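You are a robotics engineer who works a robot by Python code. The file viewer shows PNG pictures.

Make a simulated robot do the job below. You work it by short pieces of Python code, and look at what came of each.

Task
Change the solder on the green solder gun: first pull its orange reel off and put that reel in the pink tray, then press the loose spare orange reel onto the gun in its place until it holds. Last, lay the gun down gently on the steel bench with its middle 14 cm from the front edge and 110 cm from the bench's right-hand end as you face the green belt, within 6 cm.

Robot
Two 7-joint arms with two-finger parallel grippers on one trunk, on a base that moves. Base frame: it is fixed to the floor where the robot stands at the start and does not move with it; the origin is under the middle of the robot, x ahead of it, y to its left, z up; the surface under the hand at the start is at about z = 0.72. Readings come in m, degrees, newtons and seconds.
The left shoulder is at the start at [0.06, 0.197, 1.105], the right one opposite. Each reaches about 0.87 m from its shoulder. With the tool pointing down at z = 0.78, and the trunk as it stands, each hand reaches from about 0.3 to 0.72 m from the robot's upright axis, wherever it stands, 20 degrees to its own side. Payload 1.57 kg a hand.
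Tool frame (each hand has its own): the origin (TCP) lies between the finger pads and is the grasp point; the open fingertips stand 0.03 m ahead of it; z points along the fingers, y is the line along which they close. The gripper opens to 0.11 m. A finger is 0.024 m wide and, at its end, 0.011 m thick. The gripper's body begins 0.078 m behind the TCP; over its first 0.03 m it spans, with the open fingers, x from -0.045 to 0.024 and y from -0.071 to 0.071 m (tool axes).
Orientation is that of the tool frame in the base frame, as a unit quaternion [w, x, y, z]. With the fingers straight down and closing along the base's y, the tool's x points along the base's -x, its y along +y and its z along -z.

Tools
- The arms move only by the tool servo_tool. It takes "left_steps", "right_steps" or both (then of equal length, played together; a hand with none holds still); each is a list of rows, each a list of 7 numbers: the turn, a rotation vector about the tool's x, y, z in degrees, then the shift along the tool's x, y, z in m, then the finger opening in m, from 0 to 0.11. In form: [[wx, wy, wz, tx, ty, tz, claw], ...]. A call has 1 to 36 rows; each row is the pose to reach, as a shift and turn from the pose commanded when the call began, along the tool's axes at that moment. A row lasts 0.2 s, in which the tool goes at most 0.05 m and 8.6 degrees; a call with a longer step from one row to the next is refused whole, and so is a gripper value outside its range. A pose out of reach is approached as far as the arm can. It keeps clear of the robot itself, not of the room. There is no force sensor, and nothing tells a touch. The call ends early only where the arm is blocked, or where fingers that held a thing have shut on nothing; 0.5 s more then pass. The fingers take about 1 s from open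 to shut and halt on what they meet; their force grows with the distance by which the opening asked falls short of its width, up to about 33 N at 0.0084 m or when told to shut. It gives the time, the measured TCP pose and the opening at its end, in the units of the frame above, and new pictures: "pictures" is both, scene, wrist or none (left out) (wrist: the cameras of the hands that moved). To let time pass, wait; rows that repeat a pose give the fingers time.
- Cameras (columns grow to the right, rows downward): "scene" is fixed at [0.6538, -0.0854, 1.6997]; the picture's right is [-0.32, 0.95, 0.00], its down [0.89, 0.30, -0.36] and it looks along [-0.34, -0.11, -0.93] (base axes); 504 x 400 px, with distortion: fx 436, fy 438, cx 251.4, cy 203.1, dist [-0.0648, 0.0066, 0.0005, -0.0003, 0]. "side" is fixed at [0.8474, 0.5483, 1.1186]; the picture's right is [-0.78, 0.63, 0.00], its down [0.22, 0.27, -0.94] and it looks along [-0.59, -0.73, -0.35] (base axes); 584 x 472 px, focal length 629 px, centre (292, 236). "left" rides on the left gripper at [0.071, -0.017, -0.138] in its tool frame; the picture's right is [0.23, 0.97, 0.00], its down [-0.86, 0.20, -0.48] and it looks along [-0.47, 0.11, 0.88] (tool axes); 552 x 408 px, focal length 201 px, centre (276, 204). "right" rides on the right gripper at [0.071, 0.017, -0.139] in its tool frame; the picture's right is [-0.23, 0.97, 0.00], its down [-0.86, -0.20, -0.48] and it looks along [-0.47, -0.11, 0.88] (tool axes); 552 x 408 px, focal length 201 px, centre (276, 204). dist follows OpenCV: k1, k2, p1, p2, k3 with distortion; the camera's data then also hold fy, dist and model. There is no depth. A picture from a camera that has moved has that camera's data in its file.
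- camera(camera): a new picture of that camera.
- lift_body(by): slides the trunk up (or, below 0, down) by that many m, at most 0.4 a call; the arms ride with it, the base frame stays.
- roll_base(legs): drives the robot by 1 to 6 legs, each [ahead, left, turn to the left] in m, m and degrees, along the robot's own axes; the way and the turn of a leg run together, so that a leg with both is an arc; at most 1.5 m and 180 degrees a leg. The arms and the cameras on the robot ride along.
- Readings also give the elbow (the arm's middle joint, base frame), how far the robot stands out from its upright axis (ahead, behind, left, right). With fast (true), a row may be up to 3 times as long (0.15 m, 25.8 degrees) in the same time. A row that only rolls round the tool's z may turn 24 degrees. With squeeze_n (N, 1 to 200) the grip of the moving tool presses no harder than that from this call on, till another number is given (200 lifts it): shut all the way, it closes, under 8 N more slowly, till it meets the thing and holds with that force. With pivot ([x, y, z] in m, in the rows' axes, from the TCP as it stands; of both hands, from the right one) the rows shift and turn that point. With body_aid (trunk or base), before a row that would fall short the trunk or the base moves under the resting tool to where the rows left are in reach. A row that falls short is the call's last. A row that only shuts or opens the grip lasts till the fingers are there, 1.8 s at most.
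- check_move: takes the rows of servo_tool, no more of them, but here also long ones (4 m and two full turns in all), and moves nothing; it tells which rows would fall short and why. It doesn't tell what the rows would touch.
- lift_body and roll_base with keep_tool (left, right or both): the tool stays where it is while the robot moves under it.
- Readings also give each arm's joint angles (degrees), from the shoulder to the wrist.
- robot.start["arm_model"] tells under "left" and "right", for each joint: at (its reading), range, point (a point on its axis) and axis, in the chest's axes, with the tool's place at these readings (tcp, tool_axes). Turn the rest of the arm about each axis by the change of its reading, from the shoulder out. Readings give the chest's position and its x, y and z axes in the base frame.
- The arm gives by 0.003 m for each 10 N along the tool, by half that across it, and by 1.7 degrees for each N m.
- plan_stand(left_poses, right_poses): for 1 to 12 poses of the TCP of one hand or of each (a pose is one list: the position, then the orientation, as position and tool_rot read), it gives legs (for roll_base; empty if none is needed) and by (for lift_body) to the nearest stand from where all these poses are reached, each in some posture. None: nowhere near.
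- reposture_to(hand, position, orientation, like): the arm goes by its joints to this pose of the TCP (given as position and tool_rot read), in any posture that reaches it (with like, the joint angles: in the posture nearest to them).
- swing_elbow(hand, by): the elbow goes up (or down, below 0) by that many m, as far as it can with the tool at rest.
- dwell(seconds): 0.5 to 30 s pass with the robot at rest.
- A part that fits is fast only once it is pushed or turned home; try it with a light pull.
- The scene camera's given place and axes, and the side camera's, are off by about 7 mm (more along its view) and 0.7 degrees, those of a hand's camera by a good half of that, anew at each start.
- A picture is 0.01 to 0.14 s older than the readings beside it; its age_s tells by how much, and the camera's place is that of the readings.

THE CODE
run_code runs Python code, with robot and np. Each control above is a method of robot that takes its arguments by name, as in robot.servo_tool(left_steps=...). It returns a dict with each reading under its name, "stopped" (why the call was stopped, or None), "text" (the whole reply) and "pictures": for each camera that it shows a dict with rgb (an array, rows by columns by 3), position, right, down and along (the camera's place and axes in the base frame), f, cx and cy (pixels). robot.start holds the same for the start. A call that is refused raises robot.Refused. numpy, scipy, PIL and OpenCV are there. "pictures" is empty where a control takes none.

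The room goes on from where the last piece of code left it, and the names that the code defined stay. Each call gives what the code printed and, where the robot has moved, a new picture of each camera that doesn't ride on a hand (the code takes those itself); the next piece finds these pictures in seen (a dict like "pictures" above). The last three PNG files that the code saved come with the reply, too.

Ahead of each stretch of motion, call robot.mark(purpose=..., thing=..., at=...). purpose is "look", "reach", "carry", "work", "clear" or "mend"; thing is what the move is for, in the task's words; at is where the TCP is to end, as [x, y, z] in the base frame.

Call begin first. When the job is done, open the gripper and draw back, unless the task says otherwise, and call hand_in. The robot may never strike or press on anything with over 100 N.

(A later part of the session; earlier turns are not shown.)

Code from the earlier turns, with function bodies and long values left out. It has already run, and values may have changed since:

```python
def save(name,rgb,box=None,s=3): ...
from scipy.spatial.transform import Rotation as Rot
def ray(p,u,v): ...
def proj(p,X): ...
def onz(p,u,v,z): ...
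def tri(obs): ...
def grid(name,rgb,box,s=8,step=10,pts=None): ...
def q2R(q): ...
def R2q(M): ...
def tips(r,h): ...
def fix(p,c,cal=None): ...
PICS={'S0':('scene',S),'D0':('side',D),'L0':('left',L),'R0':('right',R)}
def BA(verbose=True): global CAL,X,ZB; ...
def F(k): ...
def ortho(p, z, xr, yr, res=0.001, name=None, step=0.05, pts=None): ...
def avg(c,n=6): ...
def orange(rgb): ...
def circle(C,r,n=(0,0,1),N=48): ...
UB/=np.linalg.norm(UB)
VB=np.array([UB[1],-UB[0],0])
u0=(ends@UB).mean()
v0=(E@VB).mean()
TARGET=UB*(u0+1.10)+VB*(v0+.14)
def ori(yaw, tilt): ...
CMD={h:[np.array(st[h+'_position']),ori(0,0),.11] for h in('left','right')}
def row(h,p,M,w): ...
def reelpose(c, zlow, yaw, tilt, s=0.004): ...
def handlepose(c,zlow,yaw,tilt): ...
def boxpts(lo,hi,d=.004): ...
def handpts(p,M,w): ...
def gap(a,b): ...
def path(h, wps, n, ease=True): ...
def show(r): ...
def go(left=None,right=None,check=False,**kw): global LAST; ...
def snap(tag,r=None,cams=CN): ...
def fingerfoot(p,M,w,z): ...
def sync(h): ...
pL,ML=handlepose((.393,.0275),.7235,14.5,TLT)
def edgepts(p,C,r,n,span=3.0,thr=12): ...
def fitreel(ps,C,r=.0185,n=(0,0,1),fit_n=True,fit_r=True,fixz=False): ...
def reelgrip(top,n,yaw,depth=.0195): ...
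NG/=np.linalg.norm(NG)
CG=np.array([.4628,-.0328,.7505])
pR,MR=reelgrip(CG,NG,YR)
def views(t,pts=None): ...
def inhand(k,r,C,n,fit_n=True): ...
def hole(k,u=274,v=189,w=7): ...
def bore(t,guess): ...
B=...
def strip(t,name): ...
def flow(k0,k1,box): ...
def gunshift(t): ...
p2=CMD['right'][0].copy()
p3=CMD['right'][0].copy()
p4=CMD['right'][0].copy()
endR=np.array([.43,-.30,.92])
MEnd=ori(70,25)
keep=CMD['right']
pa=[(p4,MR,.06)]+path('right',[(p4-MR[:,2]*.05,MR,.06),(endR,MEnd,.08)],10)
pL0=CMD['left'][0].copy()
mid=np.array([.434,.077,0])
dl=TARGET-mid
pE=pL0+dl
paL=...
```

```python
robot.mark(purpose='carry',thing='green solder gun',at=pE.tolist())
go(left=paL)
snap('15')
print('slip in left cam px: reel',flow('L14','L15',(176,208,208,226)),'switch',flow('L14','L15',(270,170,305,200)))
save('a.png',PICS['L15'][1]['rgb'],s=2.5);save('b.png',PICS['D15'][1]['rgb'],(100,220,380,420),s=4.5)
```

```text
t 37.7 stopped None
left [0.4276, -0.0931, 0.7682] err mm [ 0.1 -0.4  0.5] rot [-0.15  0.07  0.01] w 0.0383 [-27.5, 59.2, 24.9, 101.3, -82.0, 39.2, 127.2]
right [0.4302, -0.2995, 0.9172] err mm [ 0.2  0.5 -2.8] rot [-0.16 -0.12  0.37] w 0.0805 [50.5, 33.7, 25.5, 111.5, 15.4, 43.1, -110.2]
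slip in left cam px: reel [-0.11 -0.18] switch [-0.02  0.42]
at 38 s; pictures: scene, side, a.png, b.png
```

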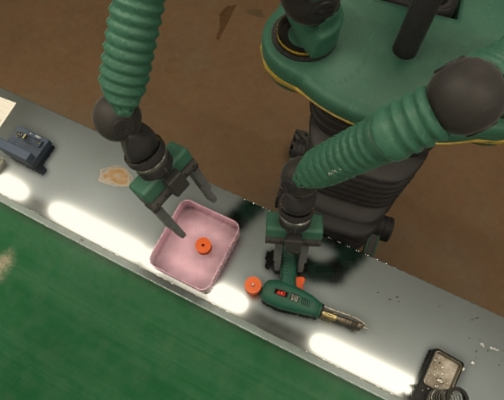

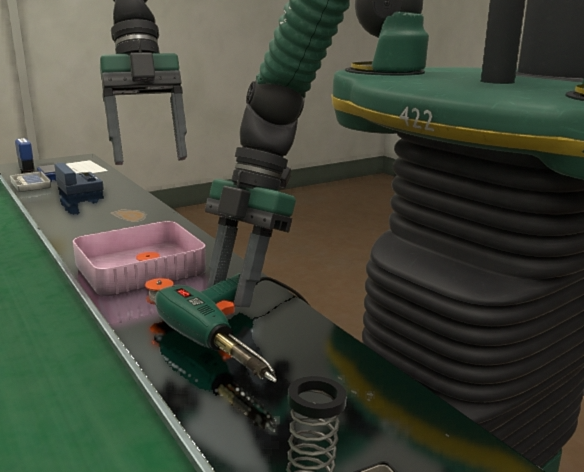

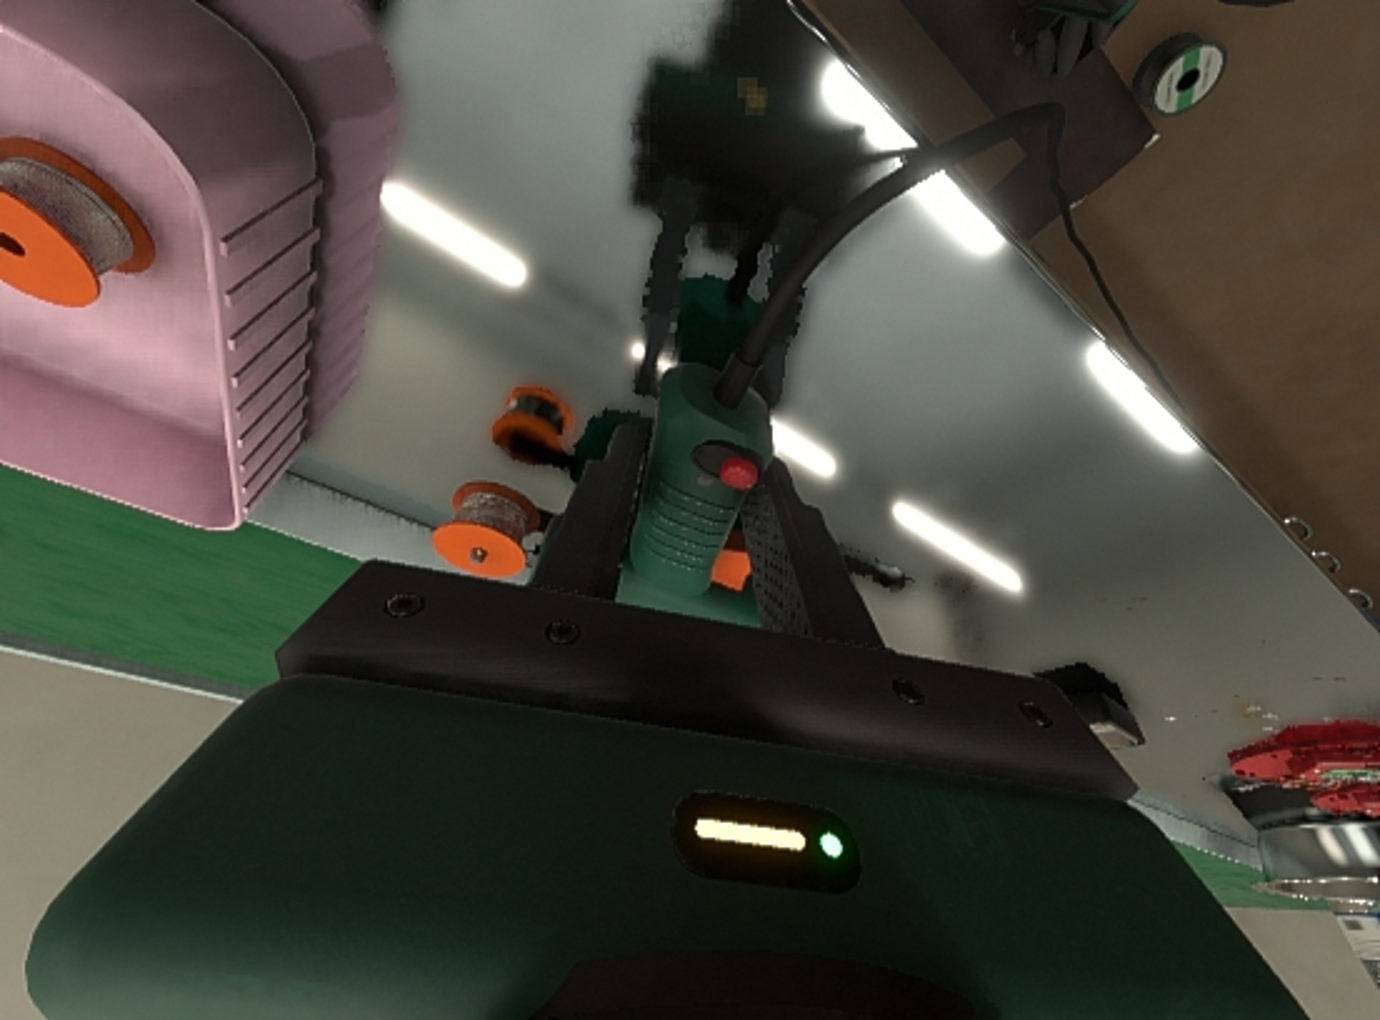

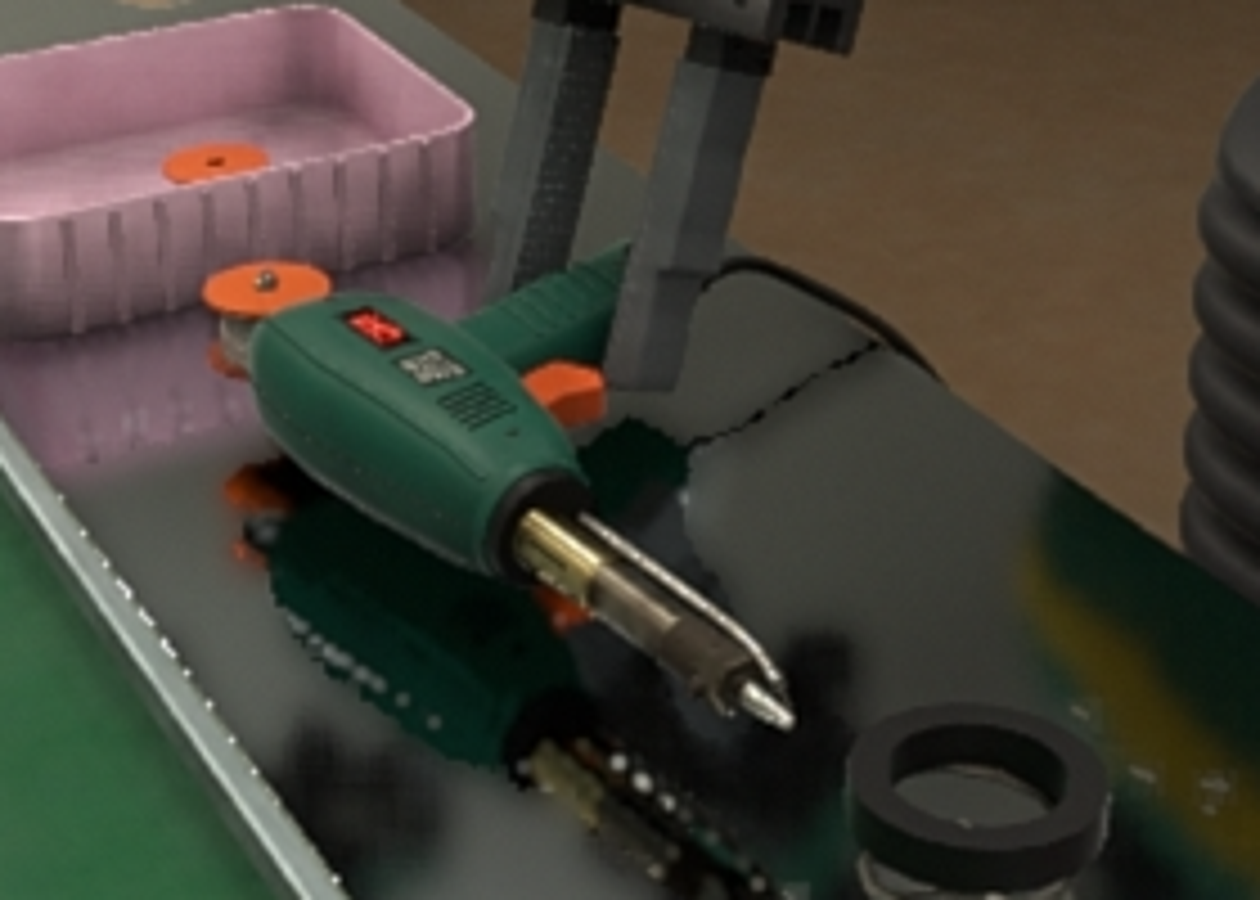

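```python
go(left=[(pE+[0,0,d],ML,0.) for d in(.008,.0045,.002,0,-.0015)])
```

```text
t 39.3 stopped None
left [0.4274, -0.0927, 0.7565] err mm [-0.1 -0.   2.3] rot [ 0.2  -0.36  0.31] w 0.0383 [-27.0, 61.5, 25.8, 100.3, -84.8, 40.4, 129.1]
right [0.4299, -0.2994, 0.9174] err mm [-0.1  0.6 -2.6] rot [-0.16 -0.12  0.37] w 0.0805 [50.5, 33.7, 25.4, 111.5, 15.3, 43.1, -110.2]
at 39 s; pictures: scene, side
```

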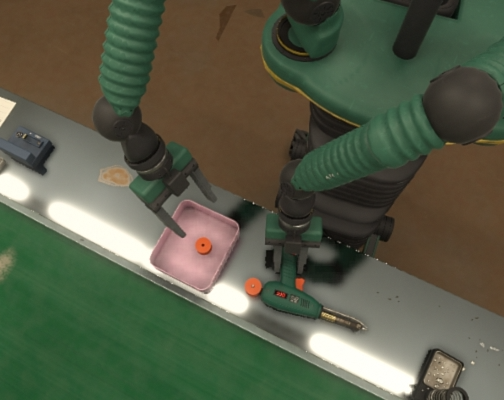

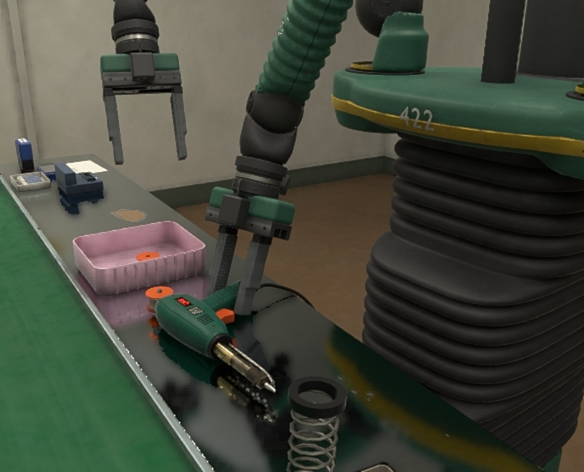

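```python
endL=pE+[-.01,.04,.17];MLe=ori(10,12)
robot.mark(purpose='clear',thing='green solder gun',at=endL.tolist())
p5=CMD['left'][0]+[0,0,.0005]
keep=CMD['left'];CMD['left']=[p5,ML,.062]
pa=[(p5,ML,.062)]+path('left',[(p5-ML[:,2]*.055,ML,.062),(endL,MLe,.08)],9)
CMD['left']=keep
go(left=pa)
snap('16')
C,_=fitreel([F(k) for k in('S16','D16','L16')],CG+dl)
d=C-X['reel']
for nm,m in(('box middle',(.4235,.092,0)),('area middle',(.447,.057,0))):
    q=np.array(m)+d;print(nm,'from front %.3f'%(q@VB-v0),'from right end %.3f'%(q@UB-u0))
ortho(F('S16'),.738,(.28,.64),(-.45,.35),.0006,'a.png',pts=np.vstack([circle(TARGET,.06),TARGET]))
save('b.png',PICS['L16'][1]['rgb'],s=2.5);save('c.png',PICS['D16'][1]['rgb'],(50,200,380,430),s=4)
print('tray shift px',flow('S0','S16',(190,262,228,298)))
```

```text
t 42.8 stopped None
left [0.4175, -0.0518, 0.9259] err mm [0.  0.9 0.2] rot [-0.23 -0.12  0.01] w 0.0794 [-1.7, 39.4, 47.7, 107.9, -52.5, 48.8, 88.1]
right [0.4301, -0.2995, 0.9172] err mm [ 0.1  0.5 -2.8] rot [-0.16 -0.12  0.37] w 0.0805 [50.5, 33.9, 25.4, 111.4, 15.3, 43.0, -110.2]
C [ 0.4999 -0.1502  0.7502] r 0.0180 tilt deg [3.  0.7] n [72, 72, 71] rms 1.34
box middle from front 0.125 from right end 1.113
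area middle from front 0.153 from right end 1.081
tray shift px [-0.07  0.03]
at 43 s; pictures: scene, side, a.png, b.png, c.png
```

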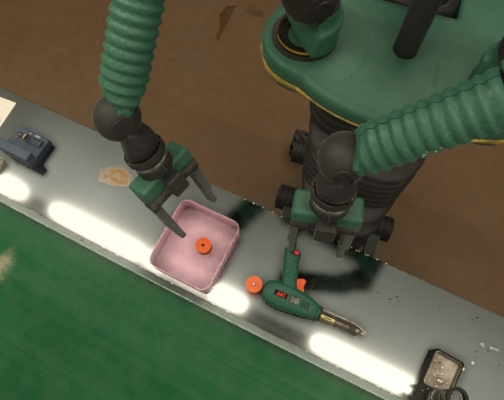

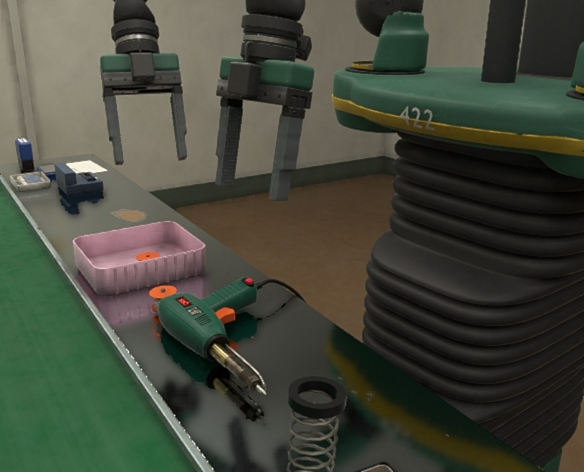

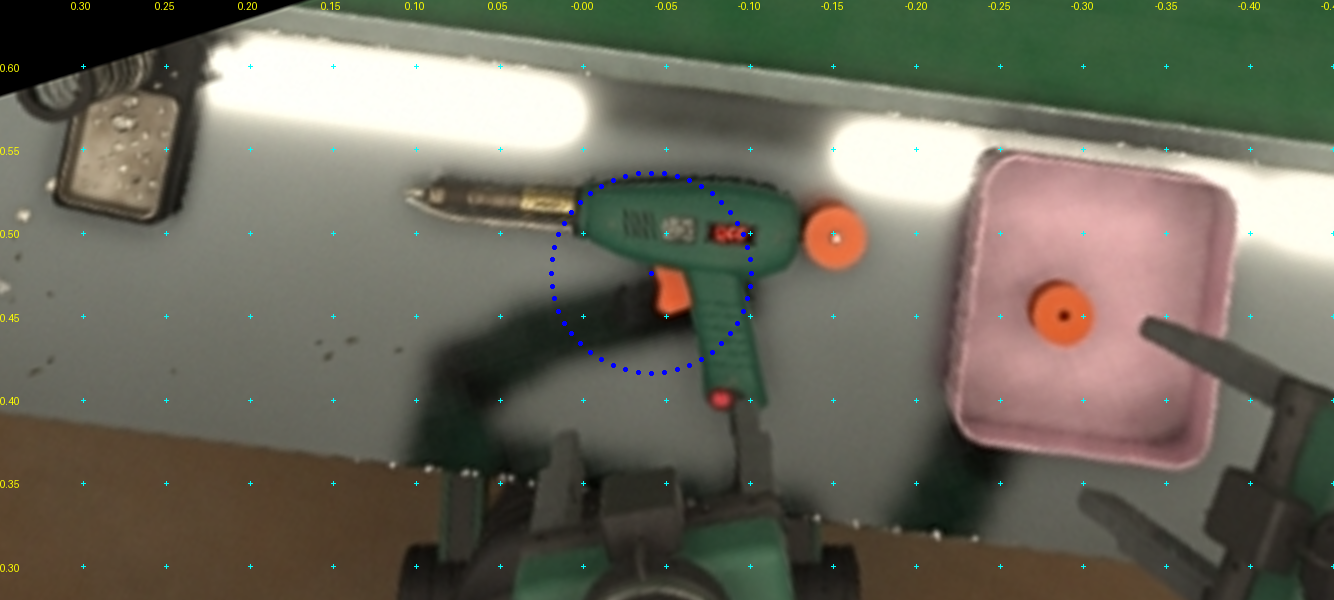

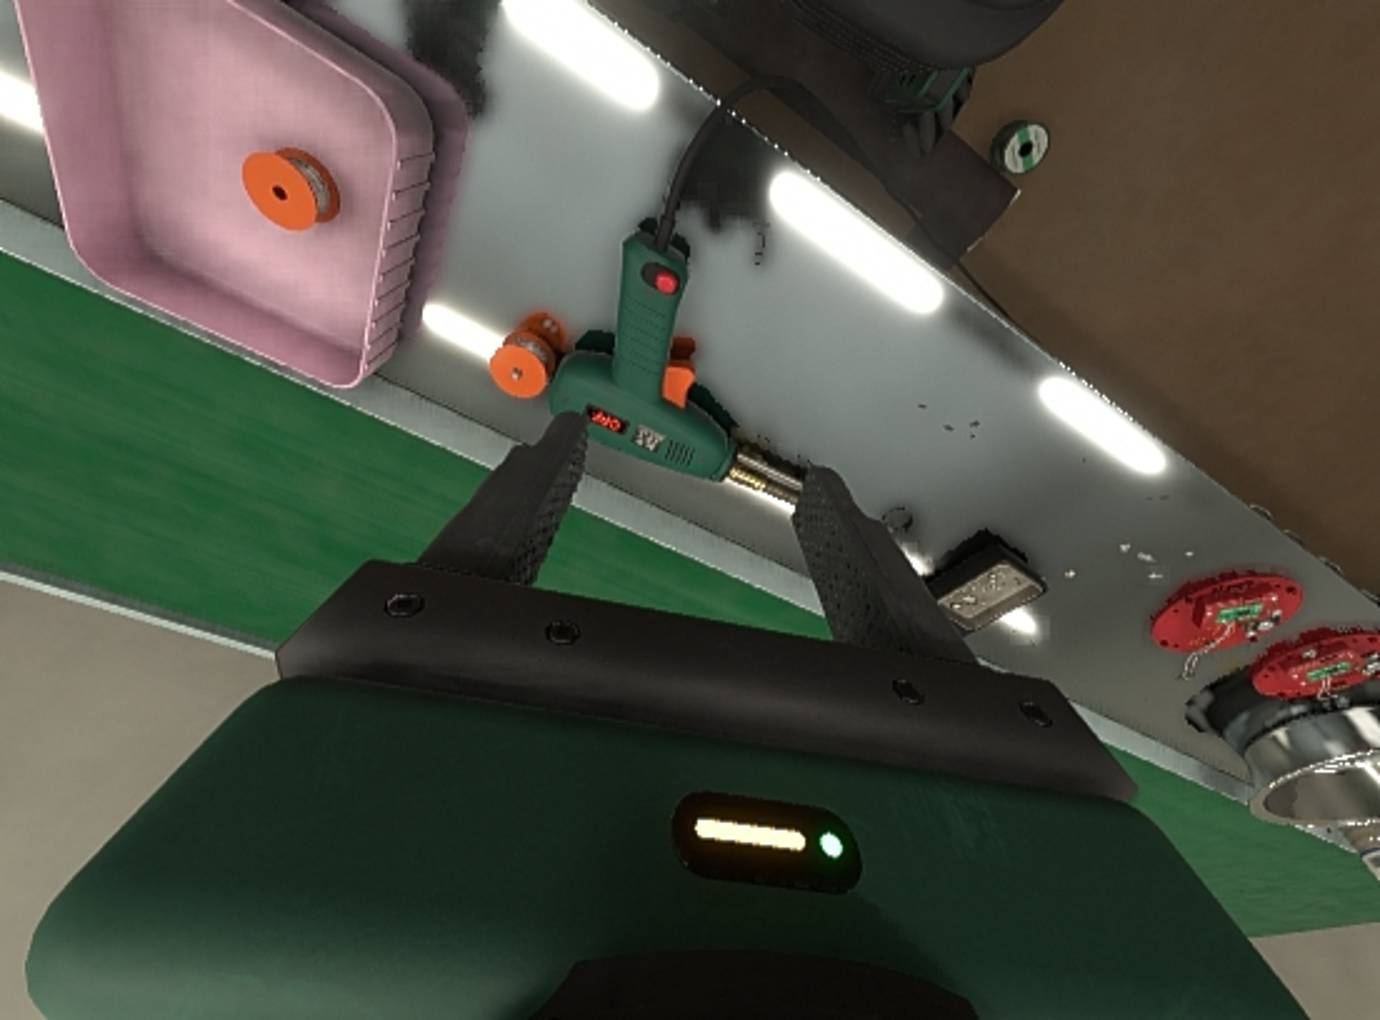

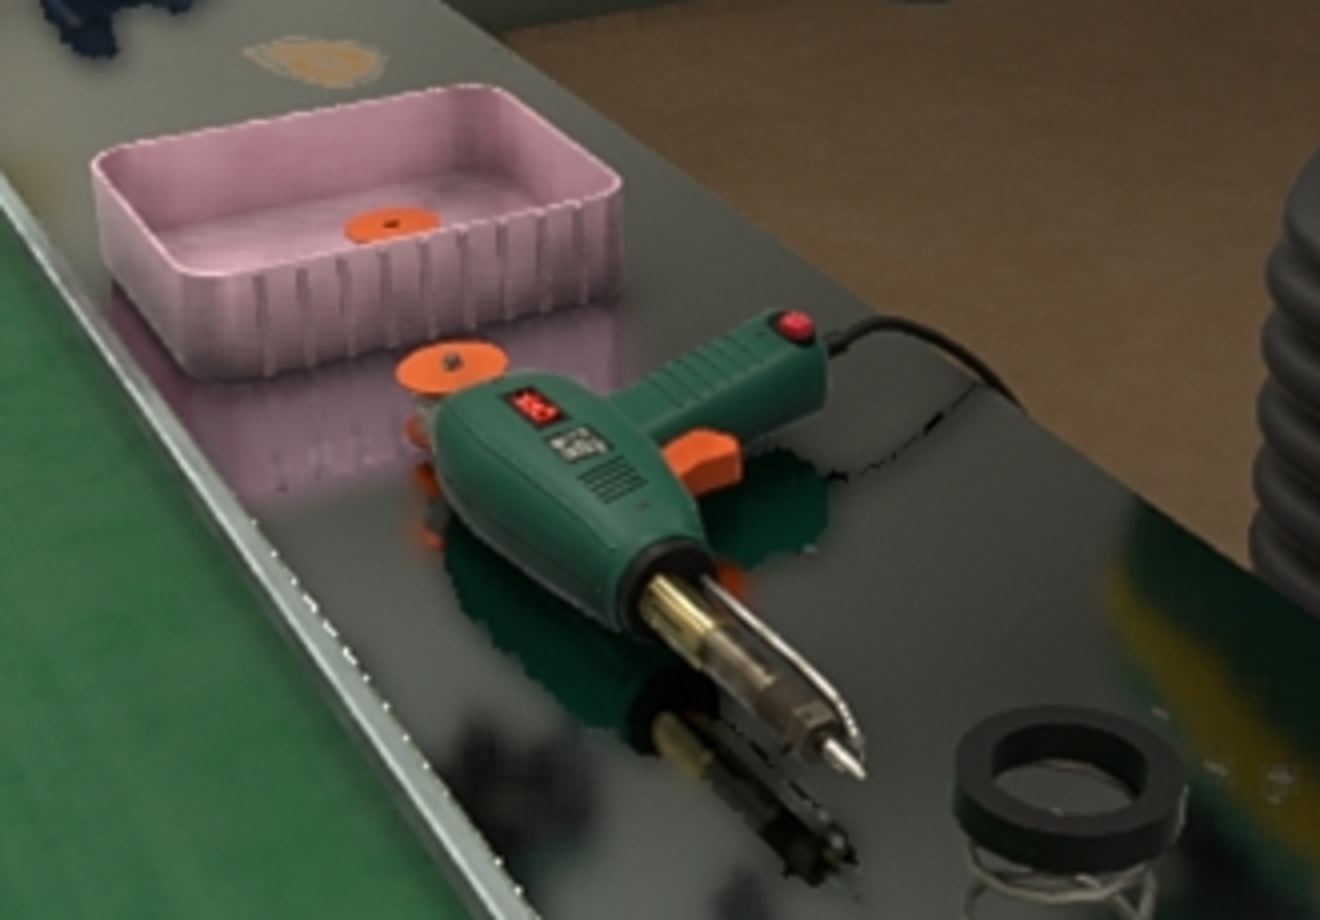

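```python
import time;time.sleep(1.0)
snap('17');print(robot.camera(camera='side')['time_s'])
print('gun motion px',flow('D16','D17',(172,292,208,328)),flow('D16','D17',(235,274,260,300)),flow('D16','D17',(245,372,270,398)))
grid('a.png',PICS['L17'][1]['rgb'],(180,80,330,205),s=8)
btn=tri([(F('D17'),249,281.2),(F('L17'),266,112.3),(F('S17'),296.8,252.7)]);qr=tri([(F('D17'),194.3,310.3),(F('L17'),259.5,175.3),(F('S17'),294.3,300.2)]);print(btn,qr)
A=np.array([X['reel'],X['button'],X['qr']]);B=np.array([C,btn[0],qr[0]])
Q,e=Rot.align_vectors(B-B.mean(0),A-A.mean(0));print(np.degrees(Q.as_rotvec()),e)
for m in((.4235,.092,.739),(.447,.057,.739)):
    q=Q.apply(np.array(m)-A.mean(0))+B.mean(0);print('from front %.3f'%(q@VB-v0),'from right end %.3f'%(q@UB-u0))
```

```text
Traceback (most recent call last):
  File "code32", line 3, in <module>
    snap('17');print(robot.camera(camera='side')['time_s'])
                     ~~~~~~~~~~~~~~~~~~~~~~~~~~~^^^^^^^^^^
KeyError: 'time_s'
at 43 s; pictures: none, as the robot has not moved
```

```python
print('gun motion px',flow('D16','D17',(172,292,208,328)),flow('D16','D17',(235,274,260,300)),flow('D16','D17',(245,372,270,398)))
grid('a.png',PICS['L17'][1]['rgb'],(180,80,330,205),s=8)
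btn=tri([(F('D17'),249,281.2),(F('L17'),266,112.3),(F('S17'),296.8,252.7)]);qr=tri([(F('D17'),194.3,310.3),(F('L17'),259.5,175.3),(F('S17'),294.3,300.2)]);print(btn,qr)
A=np.array([X['reel'],X['button'],X['qr']]);B=np.array([C,btn[0],qr[0]])
Q,e=Rot.align_vectors(B-B.mean(0),A-A.mean(0));print(np.degrees(Q.as_rotvec()),e)
for m in((.4235,.092,.739),(.447,.057,.739)):
    q=Q.apply(np.array(m)-A.mean(0))+B.mean(0);print('from front %.3f'%(q@VB-v0),'from right end %.3f'%(q@UB-u0))
```

```text
gun motion px [-0.01  0.01] [0. 0.] [-0. -0.]
(array([ 0.4076, -0.082 ,  0.7621]), [array([-0.3, -0. ]), array([0.8, 0.1]), array([-0.4, -0.1])]) (array([ 0.5064, -0.0574,  0.7602]), [array([0.2, 0.5]), array([0. , 0.5]), array([-0.2, -0.4])])
[-0.0257  4.3806 -3.3297] 0.0005672603675617623
from front 0.131 from right end 1.116
from front 0.157 from right end 1.083
at 43 s; pictures: a.png
```

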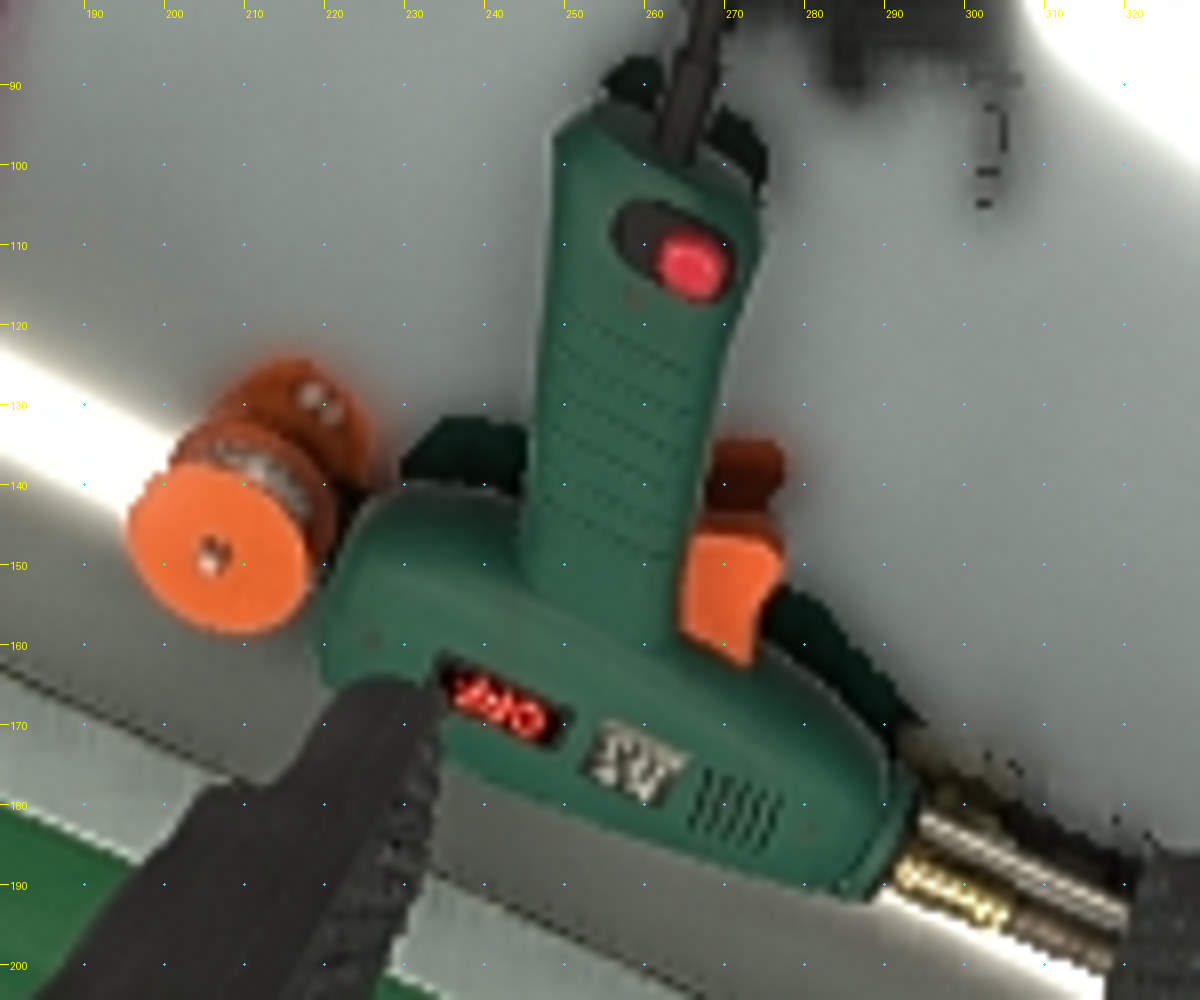

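Request:
hand_in()

```text
Handed in.
```

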